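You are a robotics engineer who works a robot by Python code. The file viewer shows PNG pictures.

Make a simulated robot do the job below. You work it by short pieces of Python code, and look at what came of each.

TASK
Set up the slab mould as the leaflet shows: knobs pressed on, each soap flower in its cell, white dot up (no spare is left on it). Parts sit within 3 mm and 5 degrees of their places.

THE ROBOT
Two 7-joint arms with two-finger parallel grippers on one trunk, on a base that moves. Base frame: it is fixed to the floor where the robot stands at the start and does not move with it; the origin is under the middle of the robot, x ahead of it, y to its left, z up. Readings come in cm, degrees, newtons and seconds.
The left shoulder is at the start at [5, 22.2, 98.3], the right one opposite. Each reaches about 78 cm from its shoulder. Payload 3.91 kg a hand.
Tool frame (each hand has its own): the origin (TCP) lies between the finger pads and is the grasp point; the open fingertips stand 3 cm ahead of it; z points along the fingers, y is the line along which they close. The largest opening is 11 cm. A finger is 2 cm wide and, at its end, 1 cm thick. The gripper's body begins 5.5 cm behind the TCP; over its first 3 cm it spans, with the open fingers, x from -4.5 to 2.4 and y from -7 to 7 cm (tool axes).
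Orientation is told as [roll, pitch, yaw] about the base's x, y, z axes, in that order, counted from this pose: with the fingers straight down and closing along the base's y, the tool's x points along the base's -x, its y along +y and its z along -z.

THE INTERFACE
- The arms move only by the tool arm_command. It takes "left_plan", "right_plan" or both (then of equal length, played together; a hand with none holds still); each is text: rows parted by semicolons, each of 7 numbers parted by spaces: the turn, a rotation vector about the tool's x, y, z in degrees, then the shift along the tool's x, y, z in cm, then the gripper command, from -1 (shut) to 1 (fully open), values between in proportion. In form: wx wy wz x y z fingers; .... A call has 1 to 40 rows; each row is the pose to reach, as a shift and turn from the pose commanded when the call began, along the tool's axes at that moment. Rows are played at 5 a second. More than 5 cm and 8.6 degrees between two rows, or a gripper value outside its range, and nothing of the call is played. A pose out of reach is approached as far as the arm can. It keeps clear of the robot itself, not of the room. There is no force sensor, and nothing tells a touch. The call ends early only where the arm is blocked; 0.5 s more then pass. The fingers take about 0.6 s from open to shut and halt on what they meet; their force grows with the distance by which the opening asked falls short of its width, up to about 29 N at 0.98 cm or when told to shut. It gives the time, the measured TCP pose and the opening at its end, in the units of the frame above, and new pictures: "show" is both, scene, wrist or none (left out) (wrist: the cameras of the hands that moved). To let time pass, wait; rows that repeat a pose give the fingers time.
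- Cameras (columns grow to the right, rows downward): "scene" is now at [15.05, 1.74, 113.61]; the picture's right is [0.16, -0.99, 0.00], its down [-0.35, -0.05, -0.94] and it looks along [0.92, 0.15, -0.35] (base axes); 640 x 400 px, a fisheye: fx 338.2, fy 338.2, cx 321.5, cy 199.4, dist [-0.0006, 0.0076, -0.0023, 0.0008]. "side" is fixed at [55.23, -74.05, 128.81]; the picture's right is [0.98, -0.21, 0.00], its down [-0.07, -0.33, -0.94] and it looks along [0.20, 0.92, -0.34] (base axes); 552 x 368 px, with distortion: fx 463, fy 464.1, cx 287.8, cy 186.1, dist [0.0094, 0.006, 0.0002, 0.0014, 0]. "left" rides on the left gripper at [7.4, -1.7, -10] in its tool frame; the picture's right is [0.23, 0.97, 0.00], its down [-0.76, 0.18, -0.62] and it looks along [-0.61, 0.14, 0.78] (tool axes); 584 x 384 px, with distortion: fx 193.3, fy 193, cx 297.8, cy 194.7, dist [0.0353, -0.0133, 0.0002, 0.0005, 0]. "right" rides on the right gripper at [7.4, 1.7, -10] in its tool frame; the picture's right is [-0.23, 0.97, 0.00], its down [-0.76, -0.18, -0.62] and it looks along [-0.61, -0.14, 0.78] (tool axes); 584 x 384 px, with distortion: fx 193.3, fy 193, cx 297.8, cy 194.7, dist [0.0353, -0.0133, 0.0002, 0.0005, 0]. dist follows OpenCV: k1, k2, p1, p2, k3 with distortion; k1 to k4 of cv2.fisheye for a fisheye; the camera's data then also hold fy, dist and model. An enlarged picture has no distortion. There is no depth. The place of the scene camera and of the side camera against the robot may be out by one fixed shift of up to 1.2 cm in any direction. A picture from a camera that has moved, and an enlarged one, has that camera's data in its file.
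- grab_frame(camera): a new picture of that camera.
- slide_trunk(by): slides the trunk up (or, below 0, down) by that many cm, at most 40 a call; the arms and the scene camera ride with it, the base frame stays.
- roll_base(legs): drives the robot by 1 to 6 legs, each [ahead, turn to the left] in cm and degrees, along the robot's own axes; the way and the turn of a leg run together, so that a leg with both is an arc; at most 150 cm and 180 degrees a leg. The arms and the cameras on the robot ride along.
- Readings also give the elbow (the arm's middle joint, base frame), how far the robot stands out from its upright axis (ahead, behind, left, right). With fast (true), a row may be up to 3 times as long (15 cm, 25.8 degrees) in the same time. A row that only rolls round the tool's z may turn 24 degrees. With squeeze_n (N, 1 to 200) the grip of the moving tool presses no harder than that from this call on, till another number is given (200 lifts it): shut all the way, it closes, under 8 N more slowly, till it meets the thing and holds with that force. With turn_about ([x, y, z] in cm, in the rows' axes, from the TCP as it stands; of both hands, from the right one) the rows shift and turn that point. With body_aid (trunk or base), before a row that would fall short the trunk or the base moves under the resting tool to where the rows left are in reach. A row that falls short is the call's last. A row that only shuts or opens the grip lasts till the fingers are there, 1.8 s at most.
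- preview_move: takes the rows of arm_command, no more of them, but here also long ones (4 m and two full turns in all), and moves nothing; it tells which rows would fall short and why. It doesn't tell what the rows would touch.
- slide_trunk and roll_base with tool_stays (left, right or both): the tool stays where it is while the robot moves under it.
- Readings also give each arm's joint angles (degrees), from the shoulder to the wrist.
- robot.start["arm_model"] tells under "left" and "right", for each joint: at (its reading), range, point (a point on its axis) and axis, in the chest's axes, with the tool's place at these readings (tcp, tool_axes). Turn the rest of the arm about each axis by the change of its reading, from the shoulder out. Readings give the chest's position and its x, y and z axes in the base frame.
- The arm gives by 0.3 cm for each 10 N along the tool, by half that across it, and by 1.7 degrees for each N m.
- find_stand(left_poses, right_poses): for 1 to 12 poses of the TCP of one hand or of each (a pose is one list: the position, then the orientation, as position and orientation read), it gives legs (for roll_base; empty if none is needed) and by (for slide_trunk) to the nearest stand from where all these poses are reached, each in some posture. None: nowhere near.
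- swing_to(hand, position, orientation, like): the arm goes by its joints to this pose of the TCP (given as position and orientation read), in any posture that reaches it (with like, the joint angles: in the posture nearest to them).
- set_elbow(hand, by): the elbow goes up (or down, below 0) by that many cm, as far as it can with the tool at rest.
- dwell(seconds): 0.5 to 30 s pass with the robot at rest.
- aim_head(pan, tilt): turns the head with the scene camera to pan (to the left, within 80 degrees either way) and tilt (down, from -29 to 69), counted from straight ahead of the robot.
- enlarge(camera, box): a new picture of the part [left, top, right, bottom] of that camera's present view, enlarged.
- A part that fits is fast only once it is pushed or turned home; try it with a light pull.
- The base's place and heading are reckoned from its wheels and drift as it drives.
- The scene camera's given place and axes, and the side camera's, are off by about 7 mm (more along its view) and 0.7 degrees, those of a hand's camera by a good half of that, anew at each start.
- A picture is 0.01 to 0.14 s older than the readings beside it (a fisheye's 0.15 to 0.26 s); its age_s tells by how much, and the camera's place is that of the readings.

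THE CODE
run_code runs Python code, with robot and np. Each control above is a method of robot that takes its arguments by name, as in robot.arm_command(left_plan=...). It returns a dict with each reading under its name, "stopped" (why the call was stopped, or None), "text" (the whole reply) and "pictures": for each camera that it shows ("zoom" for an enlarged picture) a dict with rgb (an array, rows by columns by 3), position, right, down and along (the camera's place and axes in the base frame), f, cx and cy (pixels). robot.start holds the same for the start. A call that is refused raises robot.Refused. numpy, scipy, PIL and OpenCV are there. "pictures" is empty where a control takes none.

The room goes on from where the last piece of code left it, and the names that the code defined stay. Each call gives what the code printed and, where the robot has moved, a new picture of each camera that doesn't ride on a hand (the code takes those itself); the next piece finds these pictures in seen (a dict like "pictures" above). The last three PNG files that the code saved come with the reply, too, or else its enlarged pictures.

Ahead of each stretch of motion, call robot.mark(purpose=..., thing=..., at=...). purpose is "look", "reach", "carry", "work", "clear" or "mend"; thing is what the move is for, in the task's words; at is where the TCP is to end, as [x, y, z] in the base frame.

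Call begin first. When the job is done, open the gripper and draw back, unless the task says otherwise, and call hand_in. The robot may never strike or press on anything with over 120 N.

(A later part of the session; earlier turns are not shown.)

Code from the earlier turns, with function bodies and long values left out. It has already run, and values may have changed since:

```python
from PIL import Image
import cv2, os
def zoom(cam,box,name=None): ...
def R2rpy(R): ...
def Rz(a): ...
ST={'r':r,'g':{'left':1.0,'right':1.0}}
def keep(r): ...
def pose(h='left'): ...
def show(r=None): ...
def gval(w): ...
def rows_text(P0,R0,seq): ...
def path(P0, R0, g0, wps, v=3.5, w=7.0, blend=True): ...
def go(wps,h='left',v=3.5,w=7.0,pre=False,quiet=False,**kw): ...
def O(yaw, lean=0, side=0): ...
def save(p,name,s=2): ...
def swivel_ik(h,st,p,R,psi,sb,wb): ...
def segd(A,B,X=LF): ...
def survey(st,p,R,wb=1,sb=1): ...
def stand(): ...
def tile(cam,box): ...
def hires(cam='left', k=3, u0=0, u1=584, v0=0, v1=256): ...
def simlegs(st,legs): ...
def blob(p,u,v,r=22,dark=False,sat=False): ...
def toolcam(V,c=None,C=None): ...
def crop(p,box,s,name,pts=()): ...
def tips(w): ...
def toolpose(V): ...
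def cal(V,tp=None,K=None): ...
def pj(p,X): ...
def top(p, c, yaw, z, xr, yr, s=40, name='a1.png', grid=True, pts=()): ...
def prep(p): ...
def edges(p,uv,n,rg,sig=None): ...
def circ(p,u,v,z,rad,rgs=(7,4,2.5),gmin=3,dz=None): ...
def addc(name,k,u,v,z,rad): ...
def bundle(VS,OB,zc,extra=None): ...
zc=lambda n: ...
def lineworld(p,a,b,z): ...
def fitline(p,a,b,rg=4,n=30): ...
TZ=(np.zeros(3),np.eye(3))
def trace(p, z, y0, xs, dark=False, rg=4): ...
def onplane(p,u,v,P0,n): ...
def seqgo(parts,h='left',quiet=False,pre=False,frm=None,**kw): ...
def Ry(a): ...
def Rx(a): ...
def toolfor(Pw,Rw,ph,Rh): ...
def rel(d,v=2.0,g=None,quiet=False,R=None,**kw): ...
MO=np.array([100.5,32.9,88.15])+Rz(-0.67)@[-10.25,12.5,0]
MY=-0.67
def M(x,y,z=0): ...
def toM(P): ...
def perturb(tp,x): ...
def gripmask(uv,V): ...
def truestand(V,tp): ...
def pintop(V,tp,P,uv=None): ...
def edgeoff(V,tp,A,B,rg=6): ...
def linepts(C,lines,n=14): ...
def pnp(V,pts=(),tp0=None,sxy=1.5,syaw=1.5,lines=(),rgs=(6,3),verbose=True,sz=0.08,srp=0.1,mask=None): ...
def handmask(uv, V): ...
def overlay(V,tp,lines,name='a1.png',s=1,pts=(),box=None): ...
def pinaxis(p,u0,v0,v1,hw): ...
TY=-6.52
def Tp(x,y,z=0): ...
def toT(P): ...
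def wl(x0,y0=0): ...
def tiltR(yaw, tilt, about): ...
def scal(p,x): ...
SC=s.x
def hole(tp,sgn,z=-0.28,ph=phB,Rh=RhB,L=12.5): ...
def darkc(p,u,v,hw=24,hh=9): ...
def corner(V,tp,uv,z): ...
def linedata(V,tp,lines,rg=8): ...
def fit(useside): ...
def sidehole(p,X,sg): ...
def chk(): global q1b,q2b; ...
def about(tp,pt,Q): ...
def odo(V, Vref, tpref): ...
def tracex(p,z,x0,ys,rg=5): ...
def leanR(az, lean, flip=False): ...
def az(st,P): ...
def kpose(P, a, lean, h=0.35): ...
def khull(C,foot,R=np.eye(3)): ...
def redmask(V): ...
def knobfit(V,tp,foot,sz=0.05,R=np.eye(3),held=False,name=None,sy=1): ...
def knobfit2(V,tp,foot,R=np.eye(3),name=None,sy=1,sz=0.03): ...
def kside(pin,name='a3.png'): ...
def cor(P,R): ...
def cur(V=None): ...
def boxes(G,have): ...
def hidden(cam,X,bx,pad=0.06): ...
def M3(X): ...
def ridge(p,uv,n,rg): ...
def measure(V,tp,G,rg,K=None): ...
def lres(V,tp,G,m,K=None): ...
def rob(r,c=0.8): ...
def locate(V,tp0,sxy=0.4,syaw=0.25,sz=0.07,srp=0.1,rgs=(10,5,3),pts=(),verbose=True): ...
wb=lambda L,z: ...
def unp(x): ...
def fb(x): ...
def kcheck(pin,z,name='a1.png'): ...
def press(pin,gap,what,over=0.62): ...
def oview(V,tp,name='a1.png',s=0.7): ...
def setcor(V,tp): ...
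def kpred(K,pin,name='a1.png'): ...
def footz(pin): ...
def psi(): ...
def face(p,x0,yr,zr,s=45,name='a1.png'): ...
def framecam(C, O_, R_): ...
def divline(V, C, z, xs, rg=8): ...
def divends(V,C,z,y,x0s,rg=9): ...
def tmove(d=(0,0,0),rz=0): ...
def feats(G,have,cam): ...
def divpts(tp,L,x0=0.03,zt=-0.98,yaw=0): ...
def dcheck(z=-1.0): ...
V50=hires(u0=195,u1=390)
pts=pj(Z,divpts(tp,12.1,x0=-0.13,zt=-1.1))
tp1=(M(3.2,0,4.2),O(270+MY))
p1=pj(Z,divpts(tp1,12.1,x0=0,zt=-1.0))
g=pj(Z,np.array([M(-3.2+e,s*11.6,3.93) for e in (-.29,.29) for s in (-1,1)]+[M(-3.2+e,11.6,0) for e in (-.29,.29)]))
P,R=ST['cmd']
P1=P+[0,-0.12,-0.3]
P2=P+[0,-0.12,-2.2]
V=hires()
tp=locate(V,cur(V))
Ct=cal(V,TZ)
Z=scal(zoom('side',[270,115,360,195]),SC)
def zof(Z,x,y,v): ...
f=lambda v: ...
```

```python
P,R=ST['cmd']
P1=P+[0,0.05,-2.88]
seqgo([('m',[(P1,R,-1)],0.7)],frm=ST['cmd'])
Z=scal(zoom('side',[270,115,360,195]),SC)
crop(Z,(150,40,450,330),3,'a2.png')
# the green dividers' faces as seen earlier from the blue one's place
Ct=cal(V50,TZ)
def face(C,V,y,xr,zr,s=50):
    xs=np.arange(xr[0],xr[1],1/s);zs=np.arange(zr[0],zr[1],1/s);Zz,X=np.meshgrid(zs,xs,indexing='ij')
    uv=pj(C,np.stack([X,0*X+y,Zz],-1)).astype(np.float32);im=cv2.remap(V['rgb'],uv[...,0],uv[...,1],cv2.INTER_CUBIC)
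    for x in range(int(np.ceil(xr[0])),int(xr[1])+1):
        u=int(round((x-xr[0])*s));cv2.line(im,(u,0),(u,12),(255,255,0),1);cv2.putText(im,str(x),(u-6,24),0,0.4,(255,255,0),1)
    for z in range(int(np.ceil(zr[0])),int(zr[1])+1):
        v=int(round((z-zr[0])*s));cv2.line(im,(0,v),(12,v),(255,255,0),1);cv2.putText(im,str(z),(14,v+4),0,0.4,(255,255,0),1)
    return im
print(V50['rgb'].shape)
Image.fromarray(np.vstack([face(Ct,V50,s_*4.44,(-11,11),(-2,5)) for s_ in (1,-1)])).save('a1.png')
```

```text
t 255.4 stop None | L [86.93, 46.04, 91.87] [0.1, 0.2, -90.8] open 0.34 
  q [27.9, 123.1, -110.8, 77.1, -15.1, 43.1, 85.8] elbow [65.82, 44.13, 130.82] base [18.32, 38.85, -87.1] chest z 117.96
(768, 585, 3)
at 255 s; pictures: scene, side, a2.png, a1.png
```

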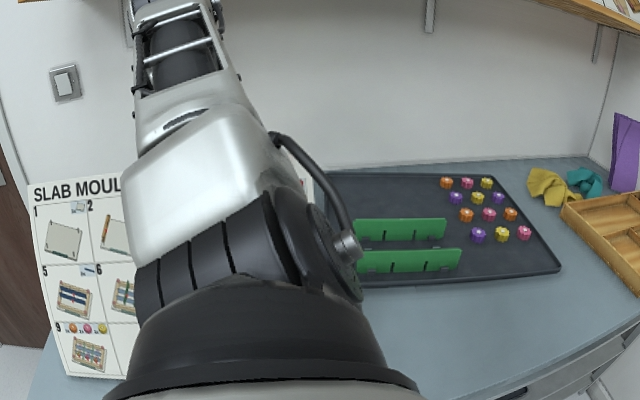

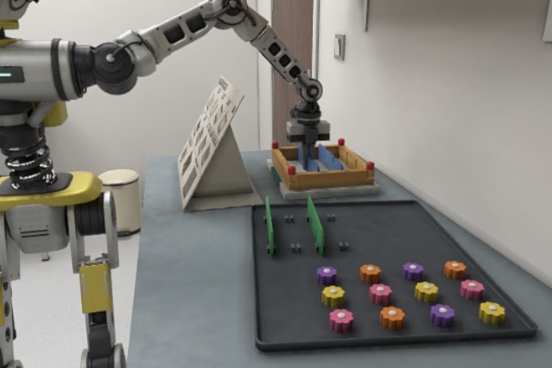

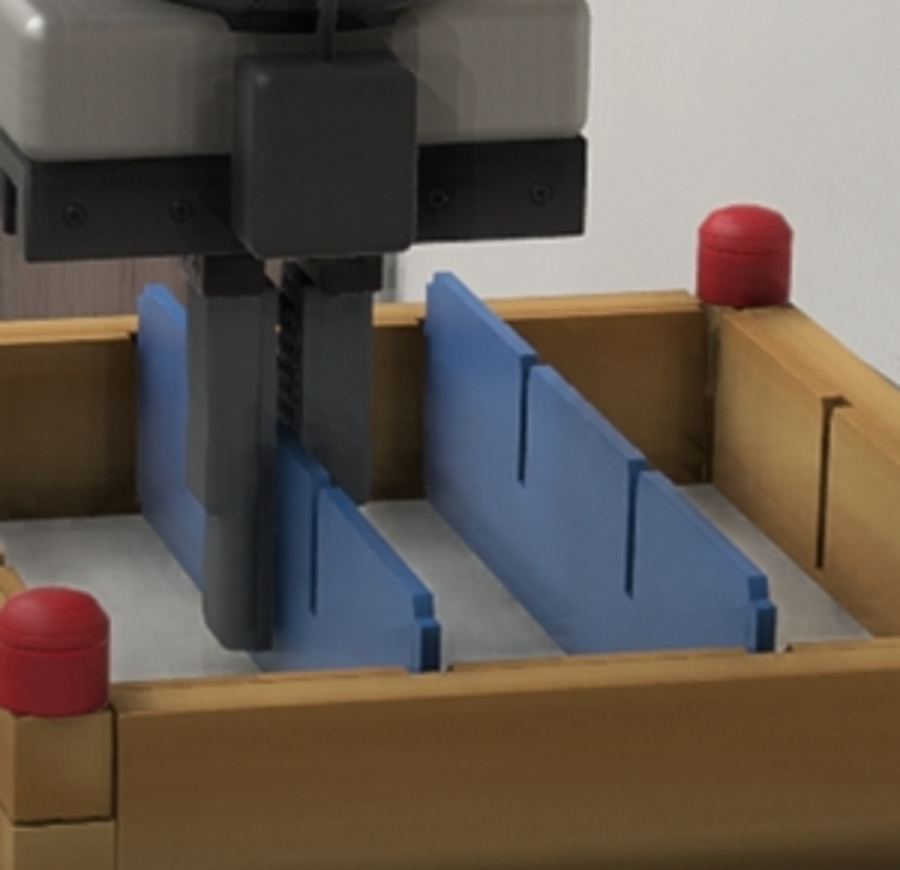

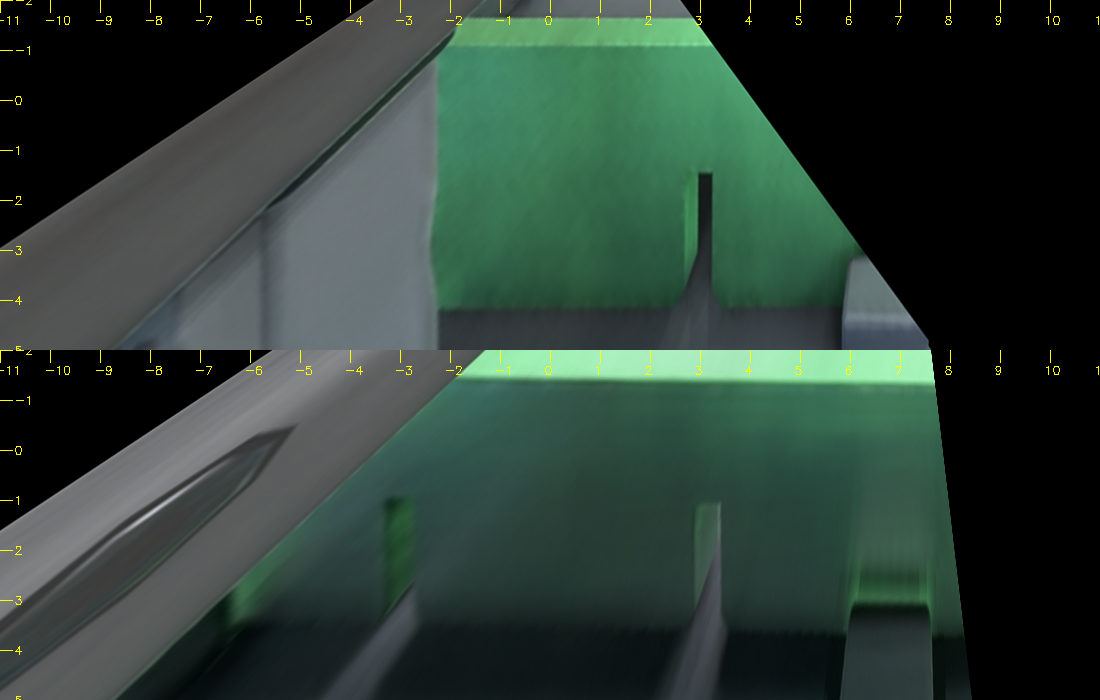

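```python
P,R=ST['cmd']
robot.mark(purpose='clear',thing='second blue divider',at=(P+[0,0,5.5]).round(1).tolist())
seqgo([('g',gval(1.9),2),('m',[(P+[0,0,5.3],R,None)],2.5)],frm=ST['cmd'],quiet=True)
Pg=Tp(-13.95,-0.35,4.2);Rg=O(270+TY-0.2)
robot.mark(purpose='reach',thing='green divider',at=Pg.round(1).tolist())
seqgo([('m',[(np.array([86.0,39.5,98.2]),R,None),(np.array([80.6,14.0,97.6]),Rg,None),(Pg+[0,0,5.6],Rg,None)],4.0),('m',[(Pg,Rg,None)],1.5)],frm=ST['cmd'])
print(psi())
V=hires(u0=195,u1=390);V['open']=ST['r']['left_opening'];V['have']='';V52=V
Ct=cal(V,TZ)
for z in (-1.0,-1.1,-1.2): print(z,divline(V,Ct,z,np.arange(-9,9,.25)))
save(V,'a1.png',1.0)
Image.fromarray(np.vstack([face(Ct,V,-0.2,(-11,11),(-2,5))])).save('a2.png')
```

```text
t 261.6 stop None | L [79.52, 10.03, 90.42] [0.3, 0.1, -96.7] open 1.85 
  q [-39.7, 127.9, -28.8, 81.1, -20.8, 39.7, 129.9] elbow [65.14, 24.03, 130.41] base [18.32, 38.85, -87.1] chest z 118.0
(13, np.float64(13.9))
-1.0 (np.float64(0.121), np.float64(-0.02), np.float64(0.4), 34)
-1.1 (np.float64(0.101), np.float64(-0.01), np.float64(0.4), 34)
-1.2 (np.float64(0.077), np.float64(0.04), np.float64(0.4), 33)
at 262 s; pictures: scene, side, a1.png, a2.png
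```

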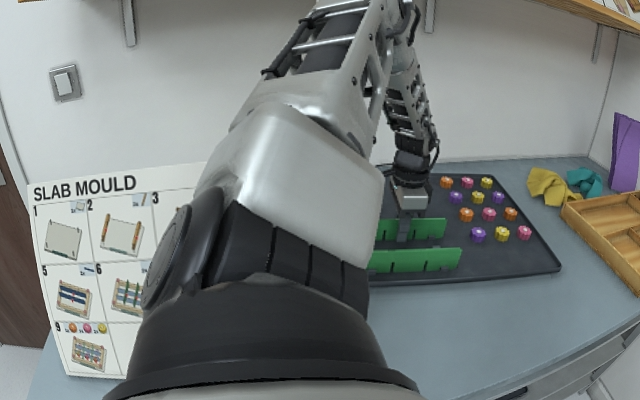

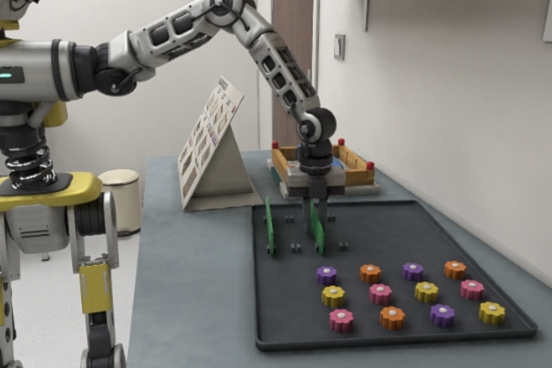

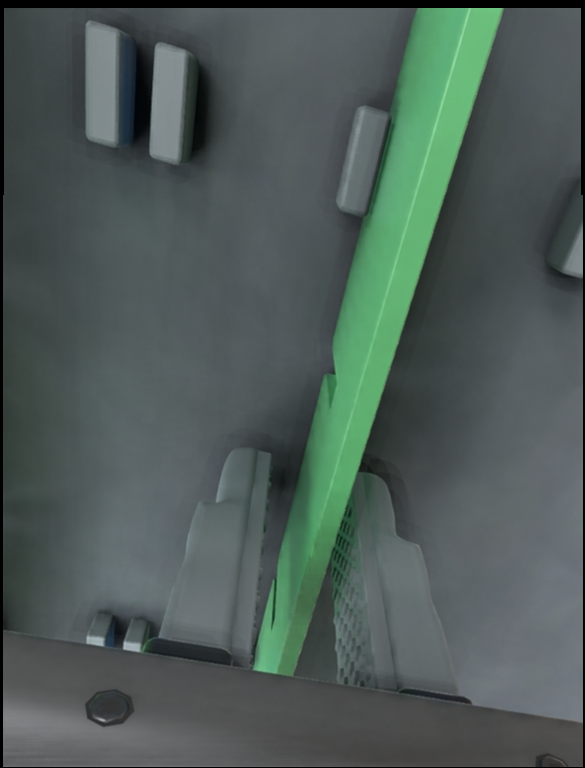

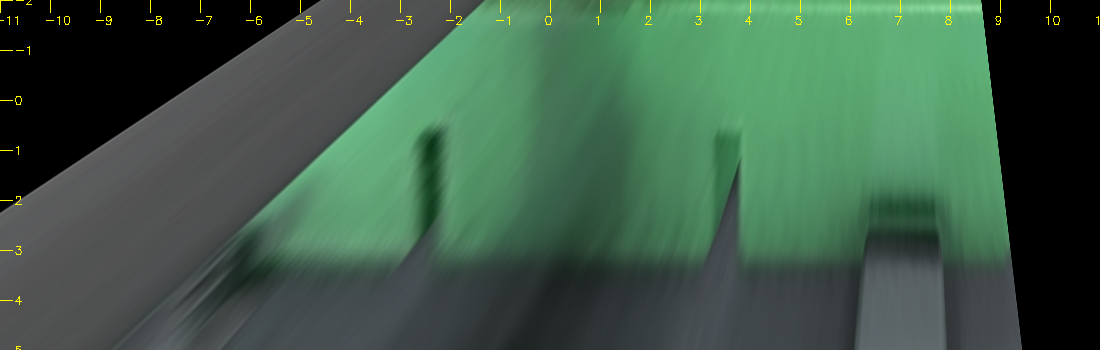

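```python
P,R=tmove((0.05,0.12,0.05),0)
seqgo([('m',[(P,R,gval(1.5))],0.6),('g',-1,3)],frm=ST['cmd'],quiet=True)
robot.mark(purpose='carry',thing='green divider',at=M(0,3.94,4.2).round(1).tolist())
seqgo([('m',[(P+[0,0,1.8],R,-1)],0.6)],frm=ST['cmd'])
V=hires(u0=195,u1=390);V['open']=ST['r']['left_opening'];V['have']='';V53=V
Ct=cal(V,TZ)
for z in (-1.0,-1.1): print(z,divline(V,Ct,z,np.arange(-9,9,.25)))
Image.fromarray(np.vstack([face(Ct,V,-0.2,(-11,11),(-2,5))])).save('a2.png')
P,R=ST['cmd']
Pt=M(0,3.94,10.25);Rt=O(180+MY)
wps=[(np.array([P[0],P[1],96.8]),R,-1),(np.array([81.5,12.5,99.0]),O(255),-1),(np.array([89.0,27,99.5]),O(205),-1),(np.array([90.3,42,99.2]),Rt,-1),(Pt,Rt,-1)]
print(seqgo([('m',wps,2.2,5.0)],frm=ST['cmd'],pre=True))
for w in wps[2:]: print(survey(stand(),w[0],w[1]))
print(survey(stand(),M(0,3.94,4.2),Rt))
```

```text
t 263.8 stop None | L [79.45, 10.21, 92.08] [0.3, 0.1, -96.7] open 0.34 
  q [-36.3, 129.4, -31.1, 82.2, -20.5, 41.2, 129.6] elbow [64.7, 24.54, 131.86] base [18.32, 38.85, -87.1] chest z 117.99
-1.0 (np.float64(-0.0), np.float64(0.09), np.float64(0.4), 22)
-1.1 (np.float64(-0.017), np.float64(0.09), np.float64(0.4), 22)
every row is in reach
psi -55..80  best c 16.5 Ez 134 q [-16. 129. -70.  75.  -0.  52.  34.]
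psi -65..75  best c 16.6 Ez 133 q [  7. 125. -99.  71.  -0.  54.  -9.]
psi -70..75  best c 15.5 Ez 132 q [  21.  123. -115.   64.   -0.   57.  -17.]
psi -60..50  best c 12.4 Ez 128 q [  28.  117. -121.   62.   -0.   51.  -17.]
at 264 s; pictures: scene, side, a2.png
```

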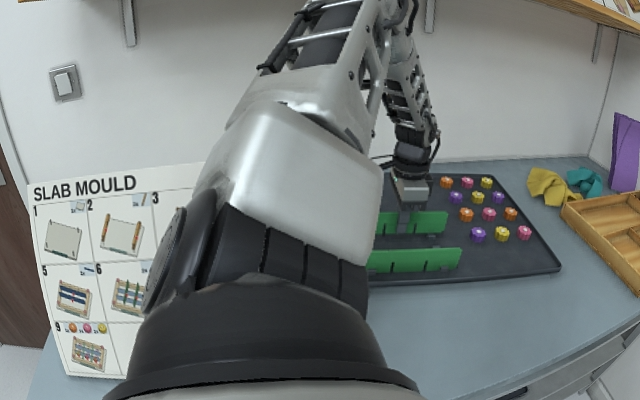

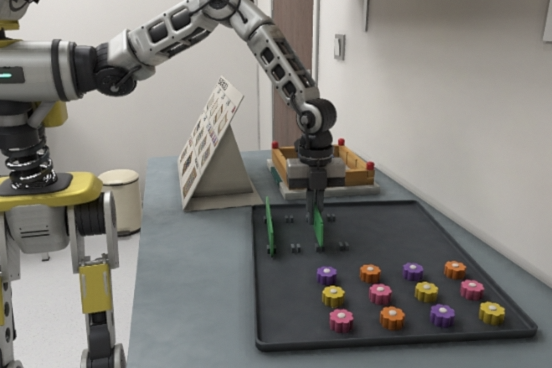

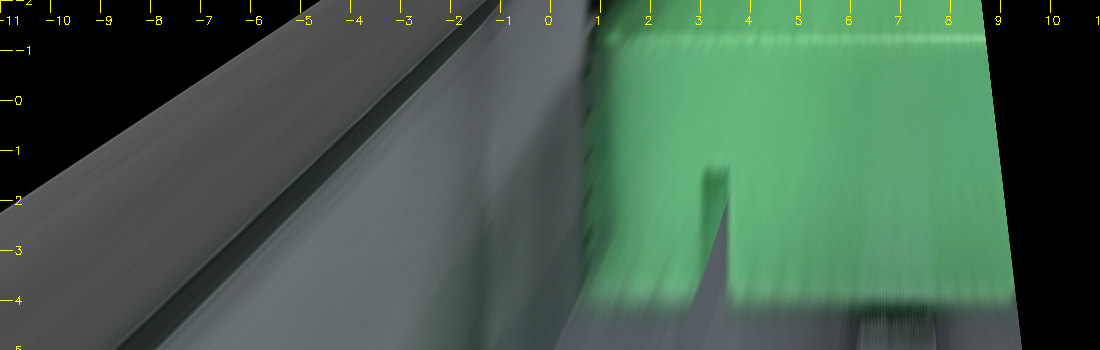

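```python
seqgo([('m',wps,2.2,5.0)],frm=ST['cmd'])
print(psi())
V=hires();V.update(have='RLBF12',box=((-9.75,9.75),(-0.3,0.3),(-1.0,4.2)),open=ST['r']['left_opening']);V54=V
tp=locate(V,cur(V));print(R2rpy(tp[1]))
oview(V,tp,'a1.png')
Z=scal(zoom('side',[265,115,385,195]),SC)
crop(Z,(0,0,552,368),2,'a2.png',pj(Z,divpts(tp,9.75,x0=0.03,zt=-1.0)))
```

```text
t 269.6 stop None | L [90.42, 49.88, 98.29] [-0.2, 0.0, 179.3] open 0.34 
  q [45.5, 128.6, -109.3, 63.4, -34.3, 61.4, 0.5] elbow [64.06, 48.77, 129.53] base [18.32, 38.85, -87.1] chest z 118.04
(29, np.float64(13.7))
  Rs12:-0.1 Ro16:0.1 Rb11:-1.1 Ls11:-0.1 Lo14:0.4 Lb9:0.6 Bs8:0.2 Bo6:-0.2 Fb9:-0.8 pB5:-1.1 Rg3:0.3 Lg5:-0.6 Fg3:1.5 | shift [-0.09 -0.1   0.01 -0.01 -0.02 -0.01] sd [0.02 0.02 0.05] M [-0.01  3.98 10.12]
[ -0.286   0.081 179.47 ]
at 270 s; pictures: scene, side, a1.png, a2.png
```

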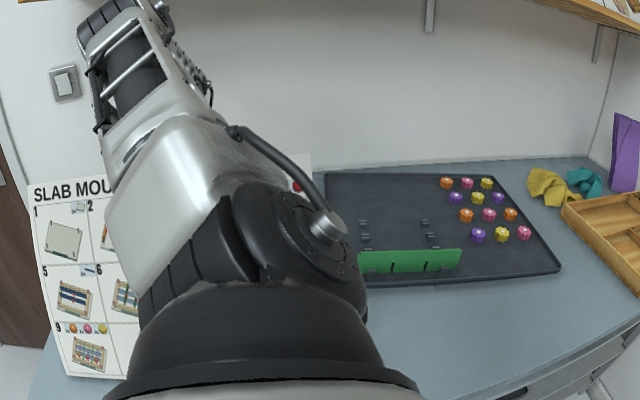

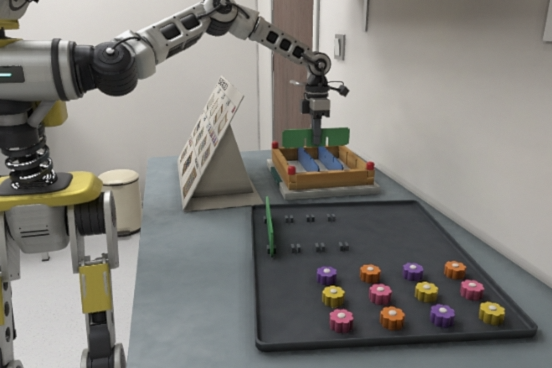

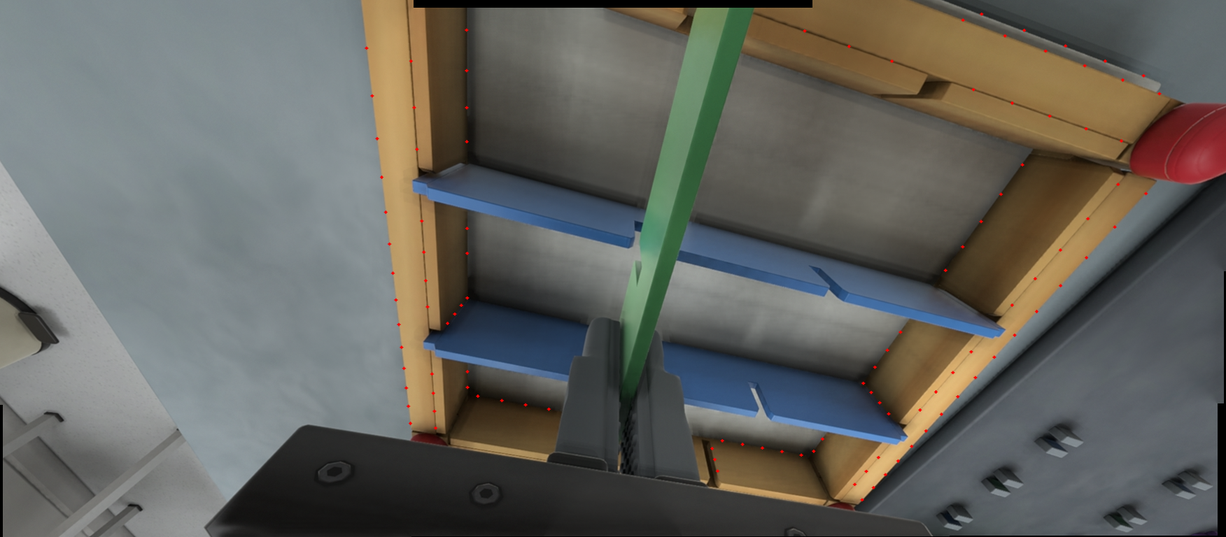

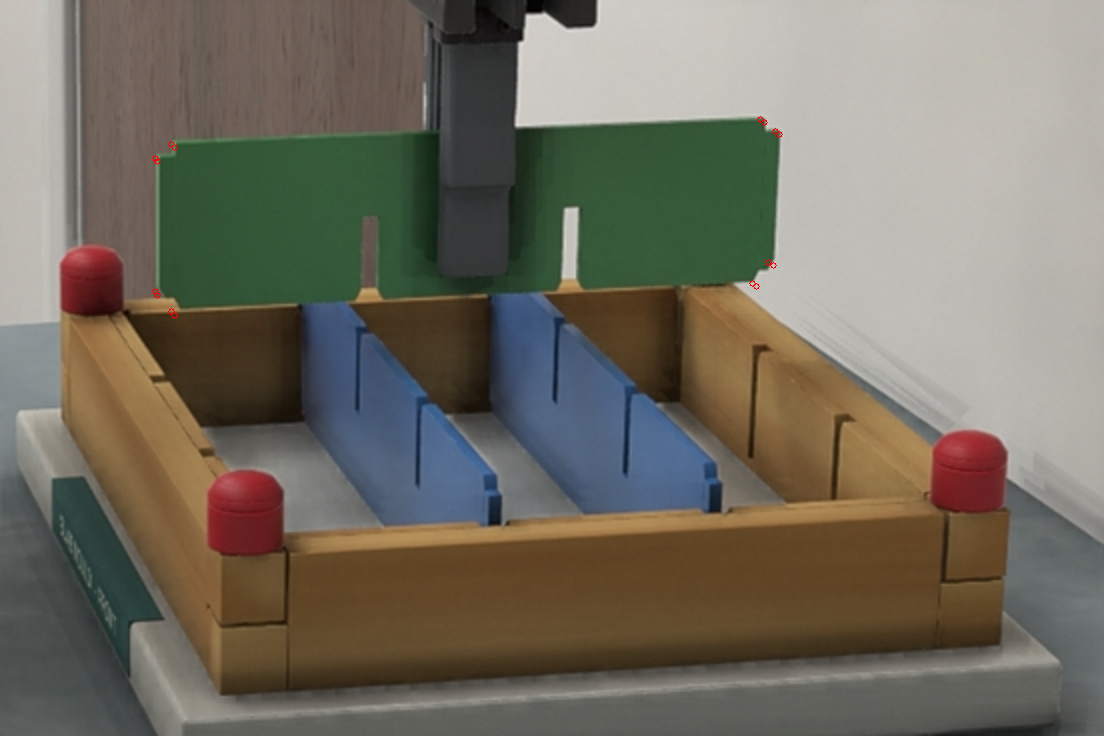

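```python
C=framecam(cal(V,tp),MO,Rz(MY))
def facex(C,V,x,yr,zr,s=50):
    ys=np.arange(yr[1],yr[0],-1/s);zs=np.arange(zr[1],zr[0],-1/s);Zz,Y=np.meshgrid(zs,ys,indexing='ij')
    uv=pj(C,np.stack([0*Y+x,Y,Zz],-1)).astype(np.float32);im=cv2.remap(V['rgb'],uv[...,0],uv[...,1],cv2.INTER_CUBIC)
    for y in range(int(np.ceil(yr[0])),int(yr[1])+1):
        u=int(round((yr[1]-y)*s));cv2.line(im,(u,0),(u,12),(255,255,0),1);cv2.putText(im,str(y),(u-6,24),0,0.4,(255,255,0),1)
    for z in range(int(np.ceil(zr[0])),int(zr[1])+1):
        v=int(round((zr[1]-z)*s));cv2.line(im,(0,v),(12,v),(255,255,0),1);cv2.putText(im,str(z),(14,v+4),0,0.4,(255,255,0),1)
    for y in (-3.94,3.94):
        u=int(round((yr[1]-y)*s));cv2.line(im,(u,0),(u,im.shape[0]),(255,0,0),1)
    return im
Image.fromarray(np.vstack([facex(C,V,x,(-12.5,12.5),(-0.5,6.5)) for x in (3.4,-3.0)])).save('a1.png')
_=top(C,(0,0),0,5.15,(-5,5),(-12.5,12.5),50,'a2.png',pts=[(sx*3.2,y) for sx in(-1,1) for y in (-11.6,-3.94,3.94,11.6)])
```

```text
at 270 s; pictures: a1.png, a2.png
```

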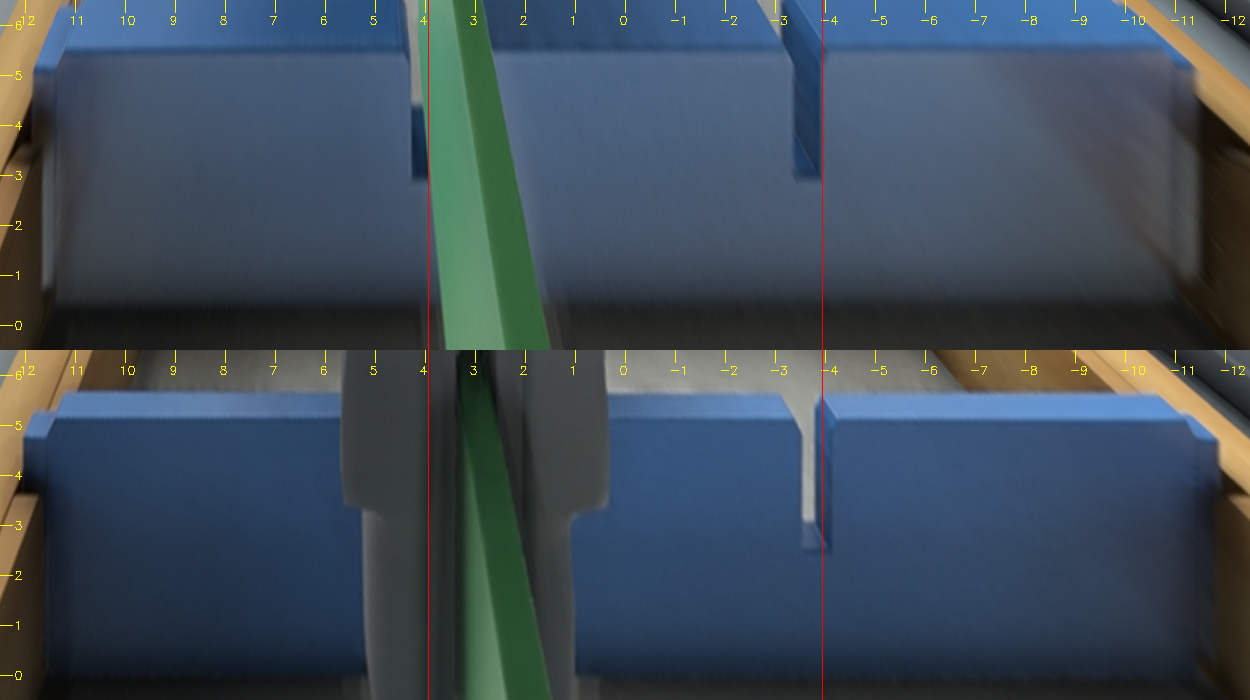

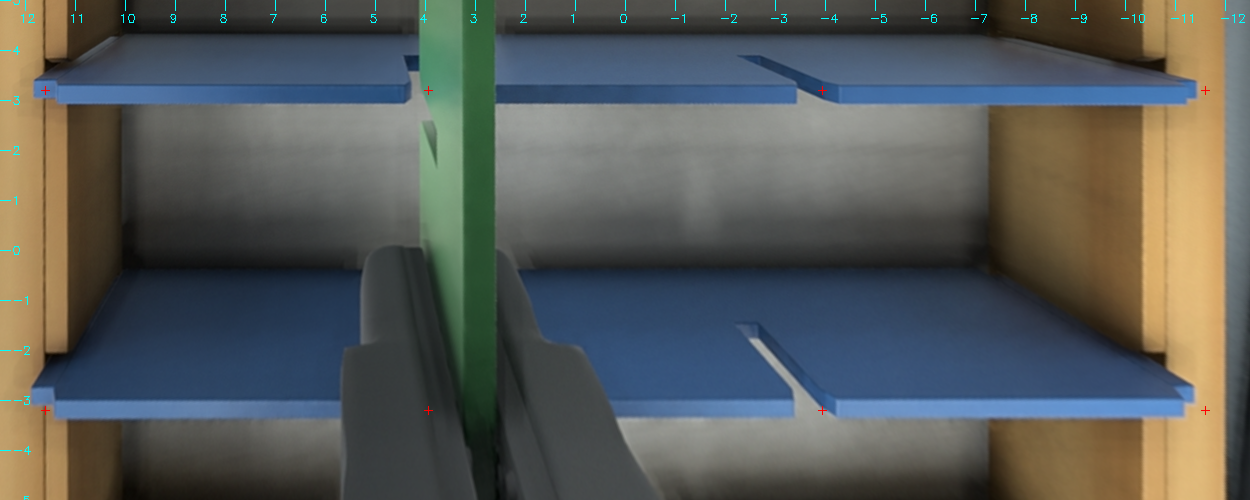

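```python
setcor(V,tp)
P,R=ST['cmd'];R=Rz(-0.1)@R
d=np.array([-0.05,-0.05,0])
seqgo([('m',[(P+d+[0,0,-0.4],R,-1),(P+d+[0,0,-4.2],R,-1)],0.6)],frm=ST['cmd'])
V=hires();V.update(have='RLBF12',box=((-9.75,9.75),(-0.3,0.3),(-1.0,4.2)),open=ST['r']['left_opening']);V55=V
tp=locate(V,cur(V));print(R2rpy(tp[1]))
Z=scal(zoom('side',[265,115,385,195]),SC)
crop(Z,(0,0,552,368),2,'a2.png',pj(Z,divpts(tp,9.75,x0=0.03,zt=-1.0)))
```

```text
cor [-0.003 -0.372  0.   ] 0.2
t 271.9 stop None | L [90.36, 49.79, 94.22] [-0.3, 0.0, 179.3] open 0.34 
  q [49.8, 124.8, -115.3, 62.5, -33.8, 57.0, 0.2] elbow [65.34, 48.95, 127.47] base [18.32, 38.85, -87.1] chest z 118.04
  Rs9:-0.1 Ro9:0.3 Rb9:-1.5 Ls8:-0.2 Lo11:0.4 Lb7:0.8 Bs5:0.0 Bo2:0.1 Fb4:-0.2 Rg4:0.6 Lg4:-0.5 | shift [ 0.09  0.1   0.02  0.01  0.01 -0.05] sd [0.01 0.02 0.06] M [-0.01  3.94  6.01]
[ -0.316   0.005 179.435]
at 272 s; pictures: scene, side, a2.png
```

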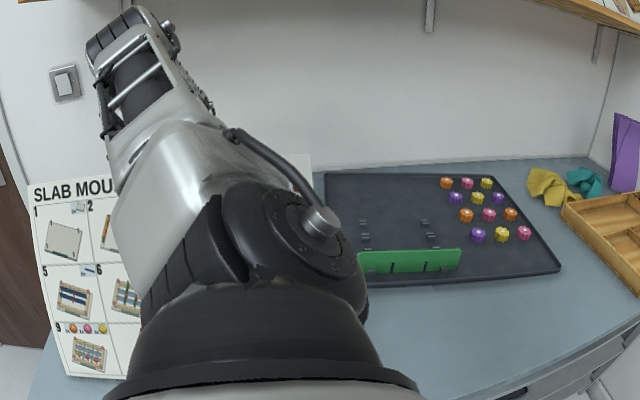

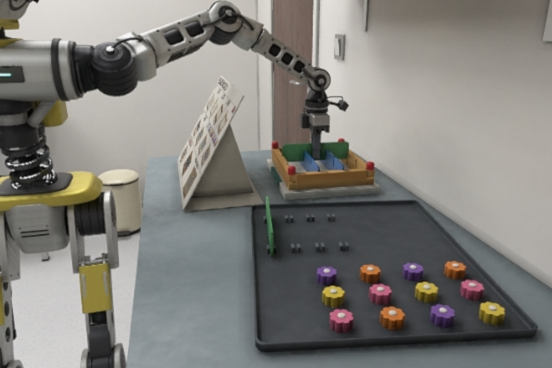

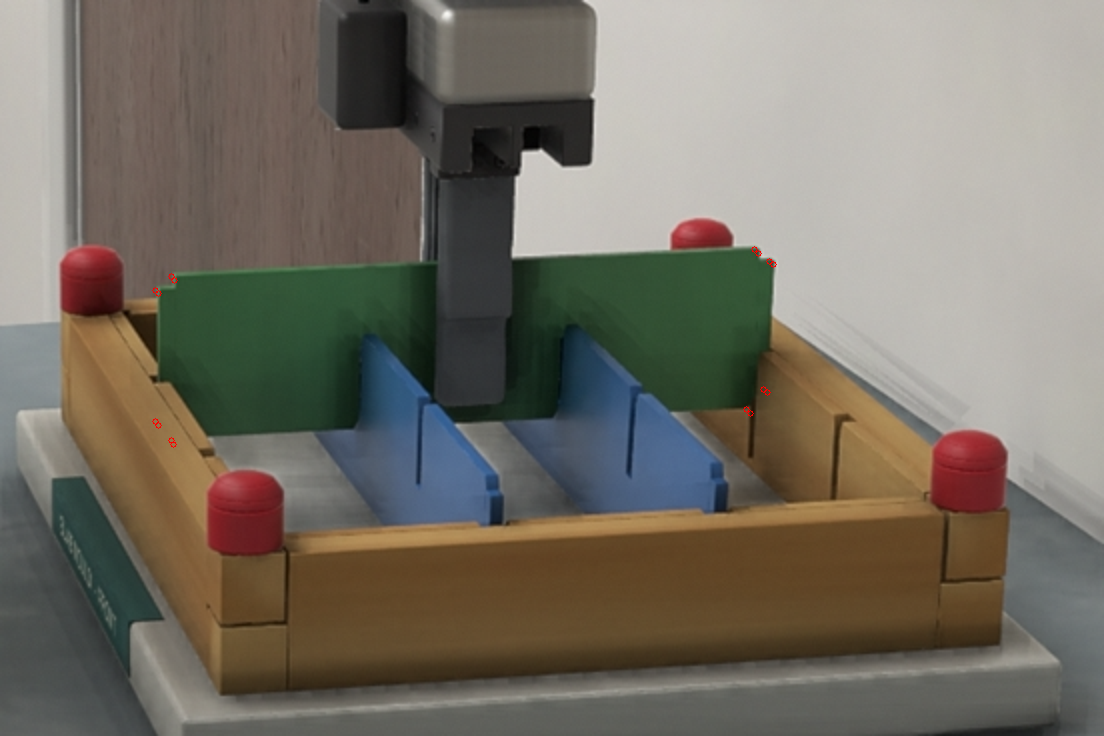

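```python
P,R=ST['cmd']
seqgo([('m',[(P+[0,0,-1.9],R,-1)],0.7)],frm=ST['cmd'])
Z=scal(zoom('side',[265,115,385,195]),SC)
crop(Z,(0,0,552,368),2,'a2.png',pj(Z,divpts((M(0,3.94,4.15),O(180+MY)),9.75,x0=0.0,zt=-1.0)))
Pg=Tp(-23.22,-0.3,4.15);Rg=O(270+TY-0.2)
for p_,r_ in ((np.array([88,36,98.5]),O(200)),(np.array([76,15,97.6]),Rg),(Pg+[0,0,5.6],Rg),(Pg,Rg)): print(survey(stand(),p_,r_))
```

```text
t 273.2 stop None | L [90.38, 49.75, 92.26] [-0.2, 0.0, 179.3] open 0.34 
  q [52.2, 123.0, -118.5, 61.6, -33.4, 55.2, -0.1] elbow [65.63, 48.42, 126.35] base [18.32, 38.85, -87.1] chest z 118.04
psi -60..75  best c 16.2 Ez 135 q [ -2. 129. -87.  81.  -0.  48.  19.]
psi 5..80  best c 14.8 Ez 138 q [-23. 142. -48. 100.  -8.  37. 119.]
psi 10..40  best c 16.3 Ez 138 q [-26. 144. -36. 106. -19.  33. 138.]
psi 5..35  best c 15.2 Ez 135 q [-38. 141. -33. 104. -12.  25. 132.]
at 273 s; pictures: scene, side, a2.png
```

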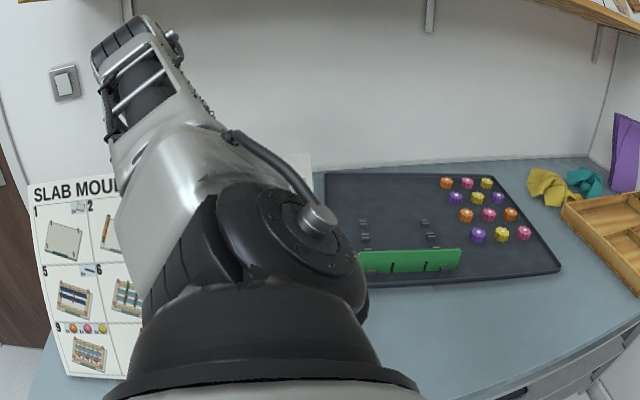

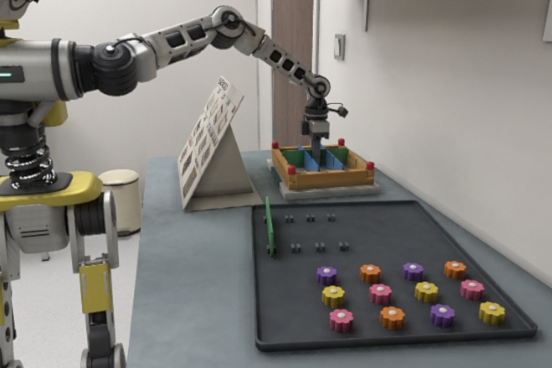

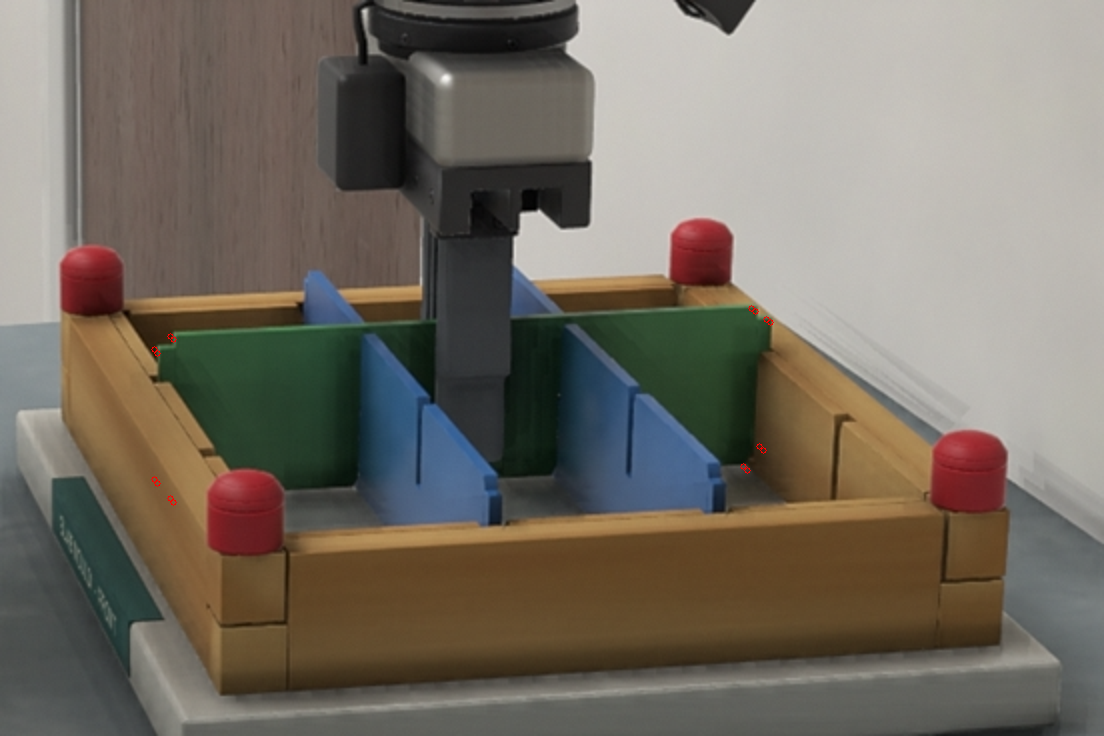

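```python
P,R=ST['cmd']
robot.mark(purpose='clear',thing='green divider',at=(P+[0,0,5.5]).round(1).tolist())
seqgo([('g',gval(1.9),2),('m',[(P+[0,0,5.6],R,None)],2.5)],frm=ST['cmd'],quiet=True)
robot.mark(purpose='reach',thing='second green divider',at=Pg.round(1).tolist())
seqgo([('m',[(np.array([89.0,40,98.6]),O(190),None),(np.array([84.5,23,98.6]),O(225),None),(np.array([73.5,12.3,97.4]),Rg,None),(Pg+[0,0,5.6],Rg,None)],4.0),('m',[(Pg,Rg,None)],1.5)],frm=ST['cmd'])
print(psi())
V=hires(u0=195,u1=390);V['open']=ST['r']['left_opening'];V['have']='';V56=V
Ct=cal(V,TZ)
for z in (-1.0,-1.1,-1.2): print(z,divline(V,Ct,z,np.arange(-9,9,.25)))
y0=divline(V,Ct,-1.05,np.arange(-9,9,.25))[0]
Image.fromarray(np.vstack([face(Ct,V,y0-0.2,(-11,11),(-2,5))])).save('a1.png')
Z=scal(zoom('side',[265,115,385,195]),SC)
crop(Z,(0,0,552,368),2,'a2.png',pj(Z,divpts((M(0,3.94,4.15),O(180+MY)),9.75,x0=0.0,zt=-1.0)))
```

```text
t 280.2 stop None | L [70.32, 11.13, 90.35] [-0.1, 0.2, -96.5] open 1.94 
  q [-34.0, 136.3, -30.9, 103.8, -27.3, 26.7, 144.4] elbow [62.51, 23.3, 134.16] base [18.32, 38.85, -87.1] chest z 117.99
(12, np.float64(14.0))
-1.0 (np.float64(-0.007), np.float64(0.43), np.float64(0.41), 34)
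-1.1 (np.float64(0.0), np.float64(0.0), np.float64(0.4), 34)
-1.2 (np.float64(-0.058), np.float64(0.54), np.float64(0.4), 33)
at 280 s; pictures: scene, side, a1.png, a2.png
```

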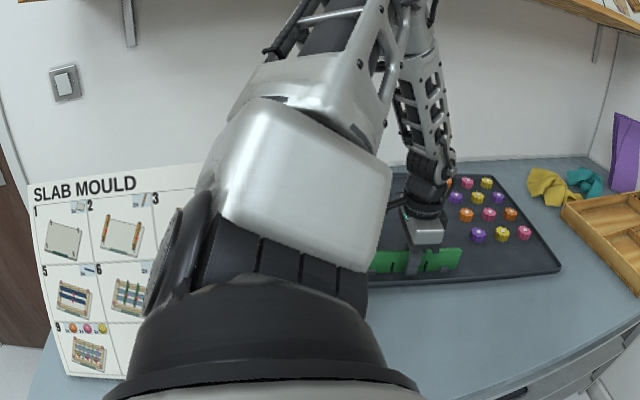

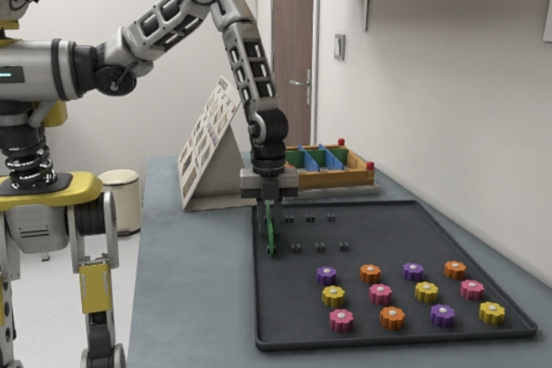

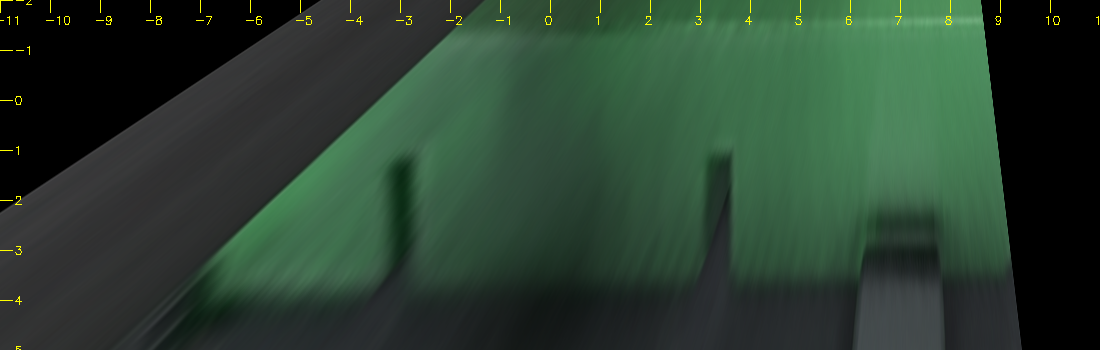

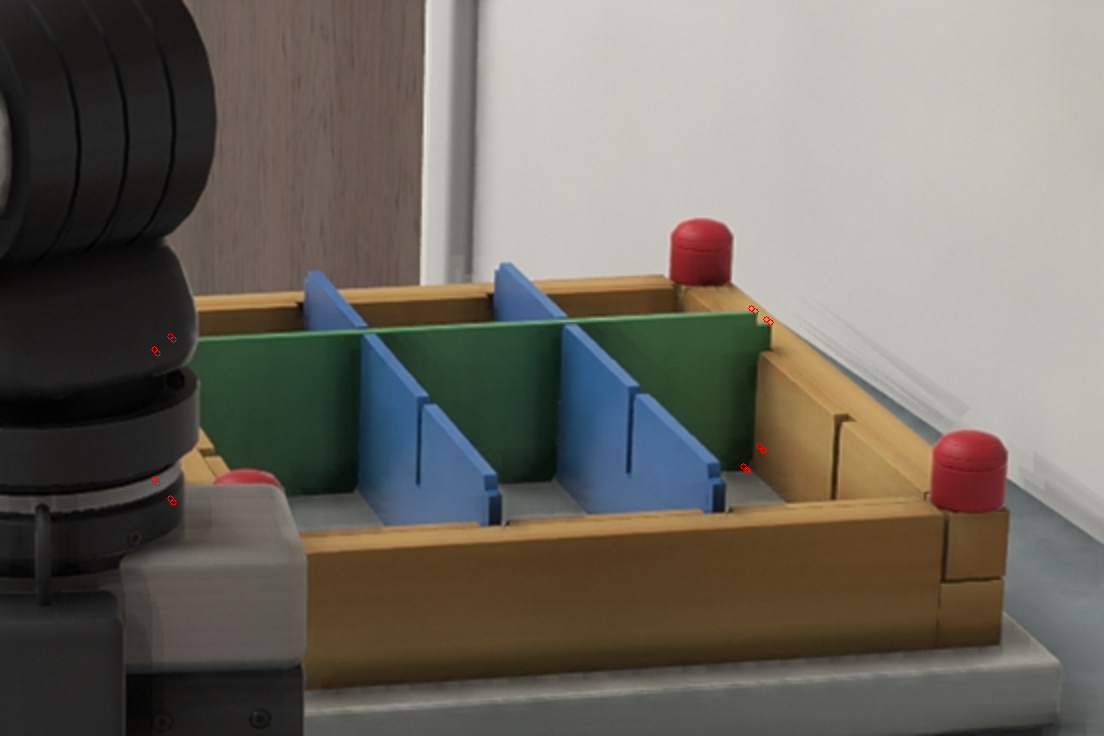

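```python
P,R=tmove((0.03,-0.02,0.03),0.4)
seqgo([('m',[(P,R,gval(1.5))],0.6),('g',-1,3)],frm=ST['cmd'],quiet=True)
robot.mark(purpose='carry',thing='second green divider',at=M(0,-3.87,4.1).round(1).tolist())
seqgo([('m',[(P+[0,0,1.8],R,-1)],0.6)],frm=ST['cmd'])
V=hires(u0=195,u1=390);V['open']=ST['r']['left_opening'];V['have']='';V57=V
Ct=cal(V,TZ)
for z in (-1.0,-1.1): print(z,divline(V,Ct,z,np.arange(-9,9,.25)))
Image.fromarray(np.vstack([face(Ct,V,-0.2,(-11,11),(-2,5))])).save('a2.png')
P,R=ST['cmd']
Pt=M(-0.03,-3.87,10.25);Rt=O(180+MY-0.1)
wps=[(np.array([P[0]+0.4,P[1],94.2]),R,-1),(np.array([75.0,12.0,97.0]),O(257),-1),(np.array([86.5,21,99.4]),O(210),-1),(np.array([90.2,35,99.3]),Rt,-1),(Pt,Rt,-1)]
print(seqgo([('m',wps,2.2,5.0)],frm=ST['cmd'],pre=True))
for w in wps[1:]: print(survey(stand(),w[0],w[1]))
```

```text
t 282.6 stop None | L [70.32, 11.25, 92.17] [0.0, 0.1, -97.2] open 0.33 
  q [-30.2, 137.9, -32.7, 105.1, -26.9, 28.7, 143.5] elbow [61.71, 24.17, 135.67] base [18.32, 38.85, -87.1] chest z 117.99
-1.0 (np.float64(-0.505), np.float64(0.0), np.float64(0.4), 22)
-1.1 (np.float64(-0.185), np.float64(-2.62), np.float64(0.4), 22)
every row is in reach
psi 5..75  best c 16.3 Ez 138 q [-27. 143. -42.  98.  -8.  37. 117.]
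psi -40..80  best c 16.2 Ez 135 q [-23. 133. -60.  79.  -0.  50.  47.]
psi -60..80  best c 16.8 Ez 134 q [ -4. 126. -85.  73.  -0.  53.  -1.]
psi -65..75  best c 16.2 Ez 133 q [  7. 124. -98.  71.  -0.  53.  -8.]
at 283 s; pictures: scene, side, a2.png
```

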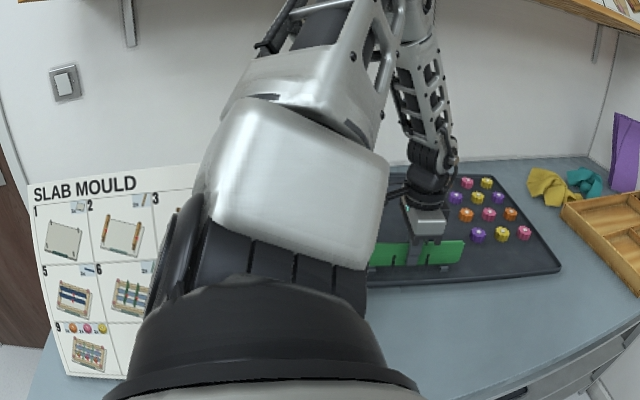

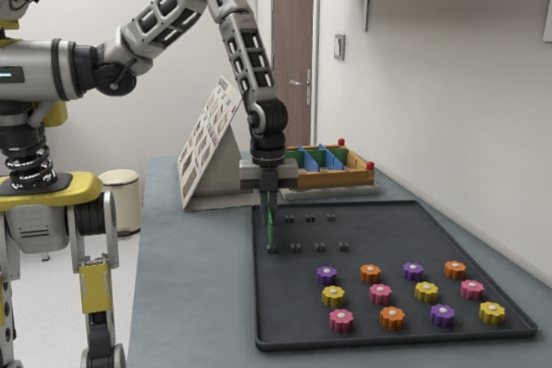

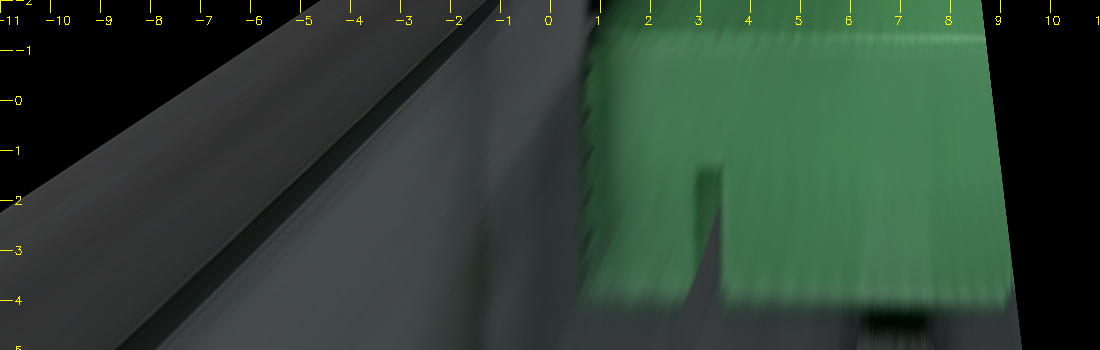

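```python
Pt=M(0.08,-3.87,10.25);wps[-1]=(Pt,Rt,-1)
seqgo([('m',wps,2.2,5.0)],frm=ST['cmd'])
print(psi())
V=hires();V.update(have='RLBF123',box=((-9.75,9.75),(-0.3,0.3),(-1.0,4.2)),open=ST['r']['left_opening']);V58=V
tp=locate(V,cur(V));print(R2rpy(tp[1]))
C=framecam(cal(V,tp),MO,Rz(MY))
_=top(C,(0,0),0,5.15,(-6,6),(-12.5,12.5),44,'a1.png',pts=[(sx*3.2,y) for sx in(-1,1) for y in (-11.6,-3.87,3.87,11.6)])
Z=scal(zoom('side',[265,115,385,195]),SC)
crop(Z,(0,0,552,368),2,'a2.png',pj(Z,divpts(tp,9.75,x0=-0.11,zt=-1.0)))
```

```text
t 288.0 stop None | L [90.33, 42.19, 98.36] [-0.2, 0.0, 179.0] open 0.33 
  q [38.4, 126.3, -97.4, 69.6, -38.4, 60.0, 12.2] elbow [65.18, 46.8, 130.31] base [18.32, 38.85, -87.1] chest z 118.03
(33, np.float64(14.5))
  Rs13:-0.0 Ro16:-0.2 Rb9:-0.7 Ls10:-0.1 Lo13:0.3 Lb7:1.0 Bs4:0.3 Bo1:0.0 Fb7:-0.9 Rg6:0.9 Lg6:-1.7 Fg3:0.3 | shift [ 0.14  0.04  0.01  0.02 -0.02 -0.03] sd [0.01 0.03 0.06] M [ 0.15 -3.71 10.23]
[ -0.217   0.042 179.139]
at 288 s; pictures: scene, side, a1.png, a2.png
```

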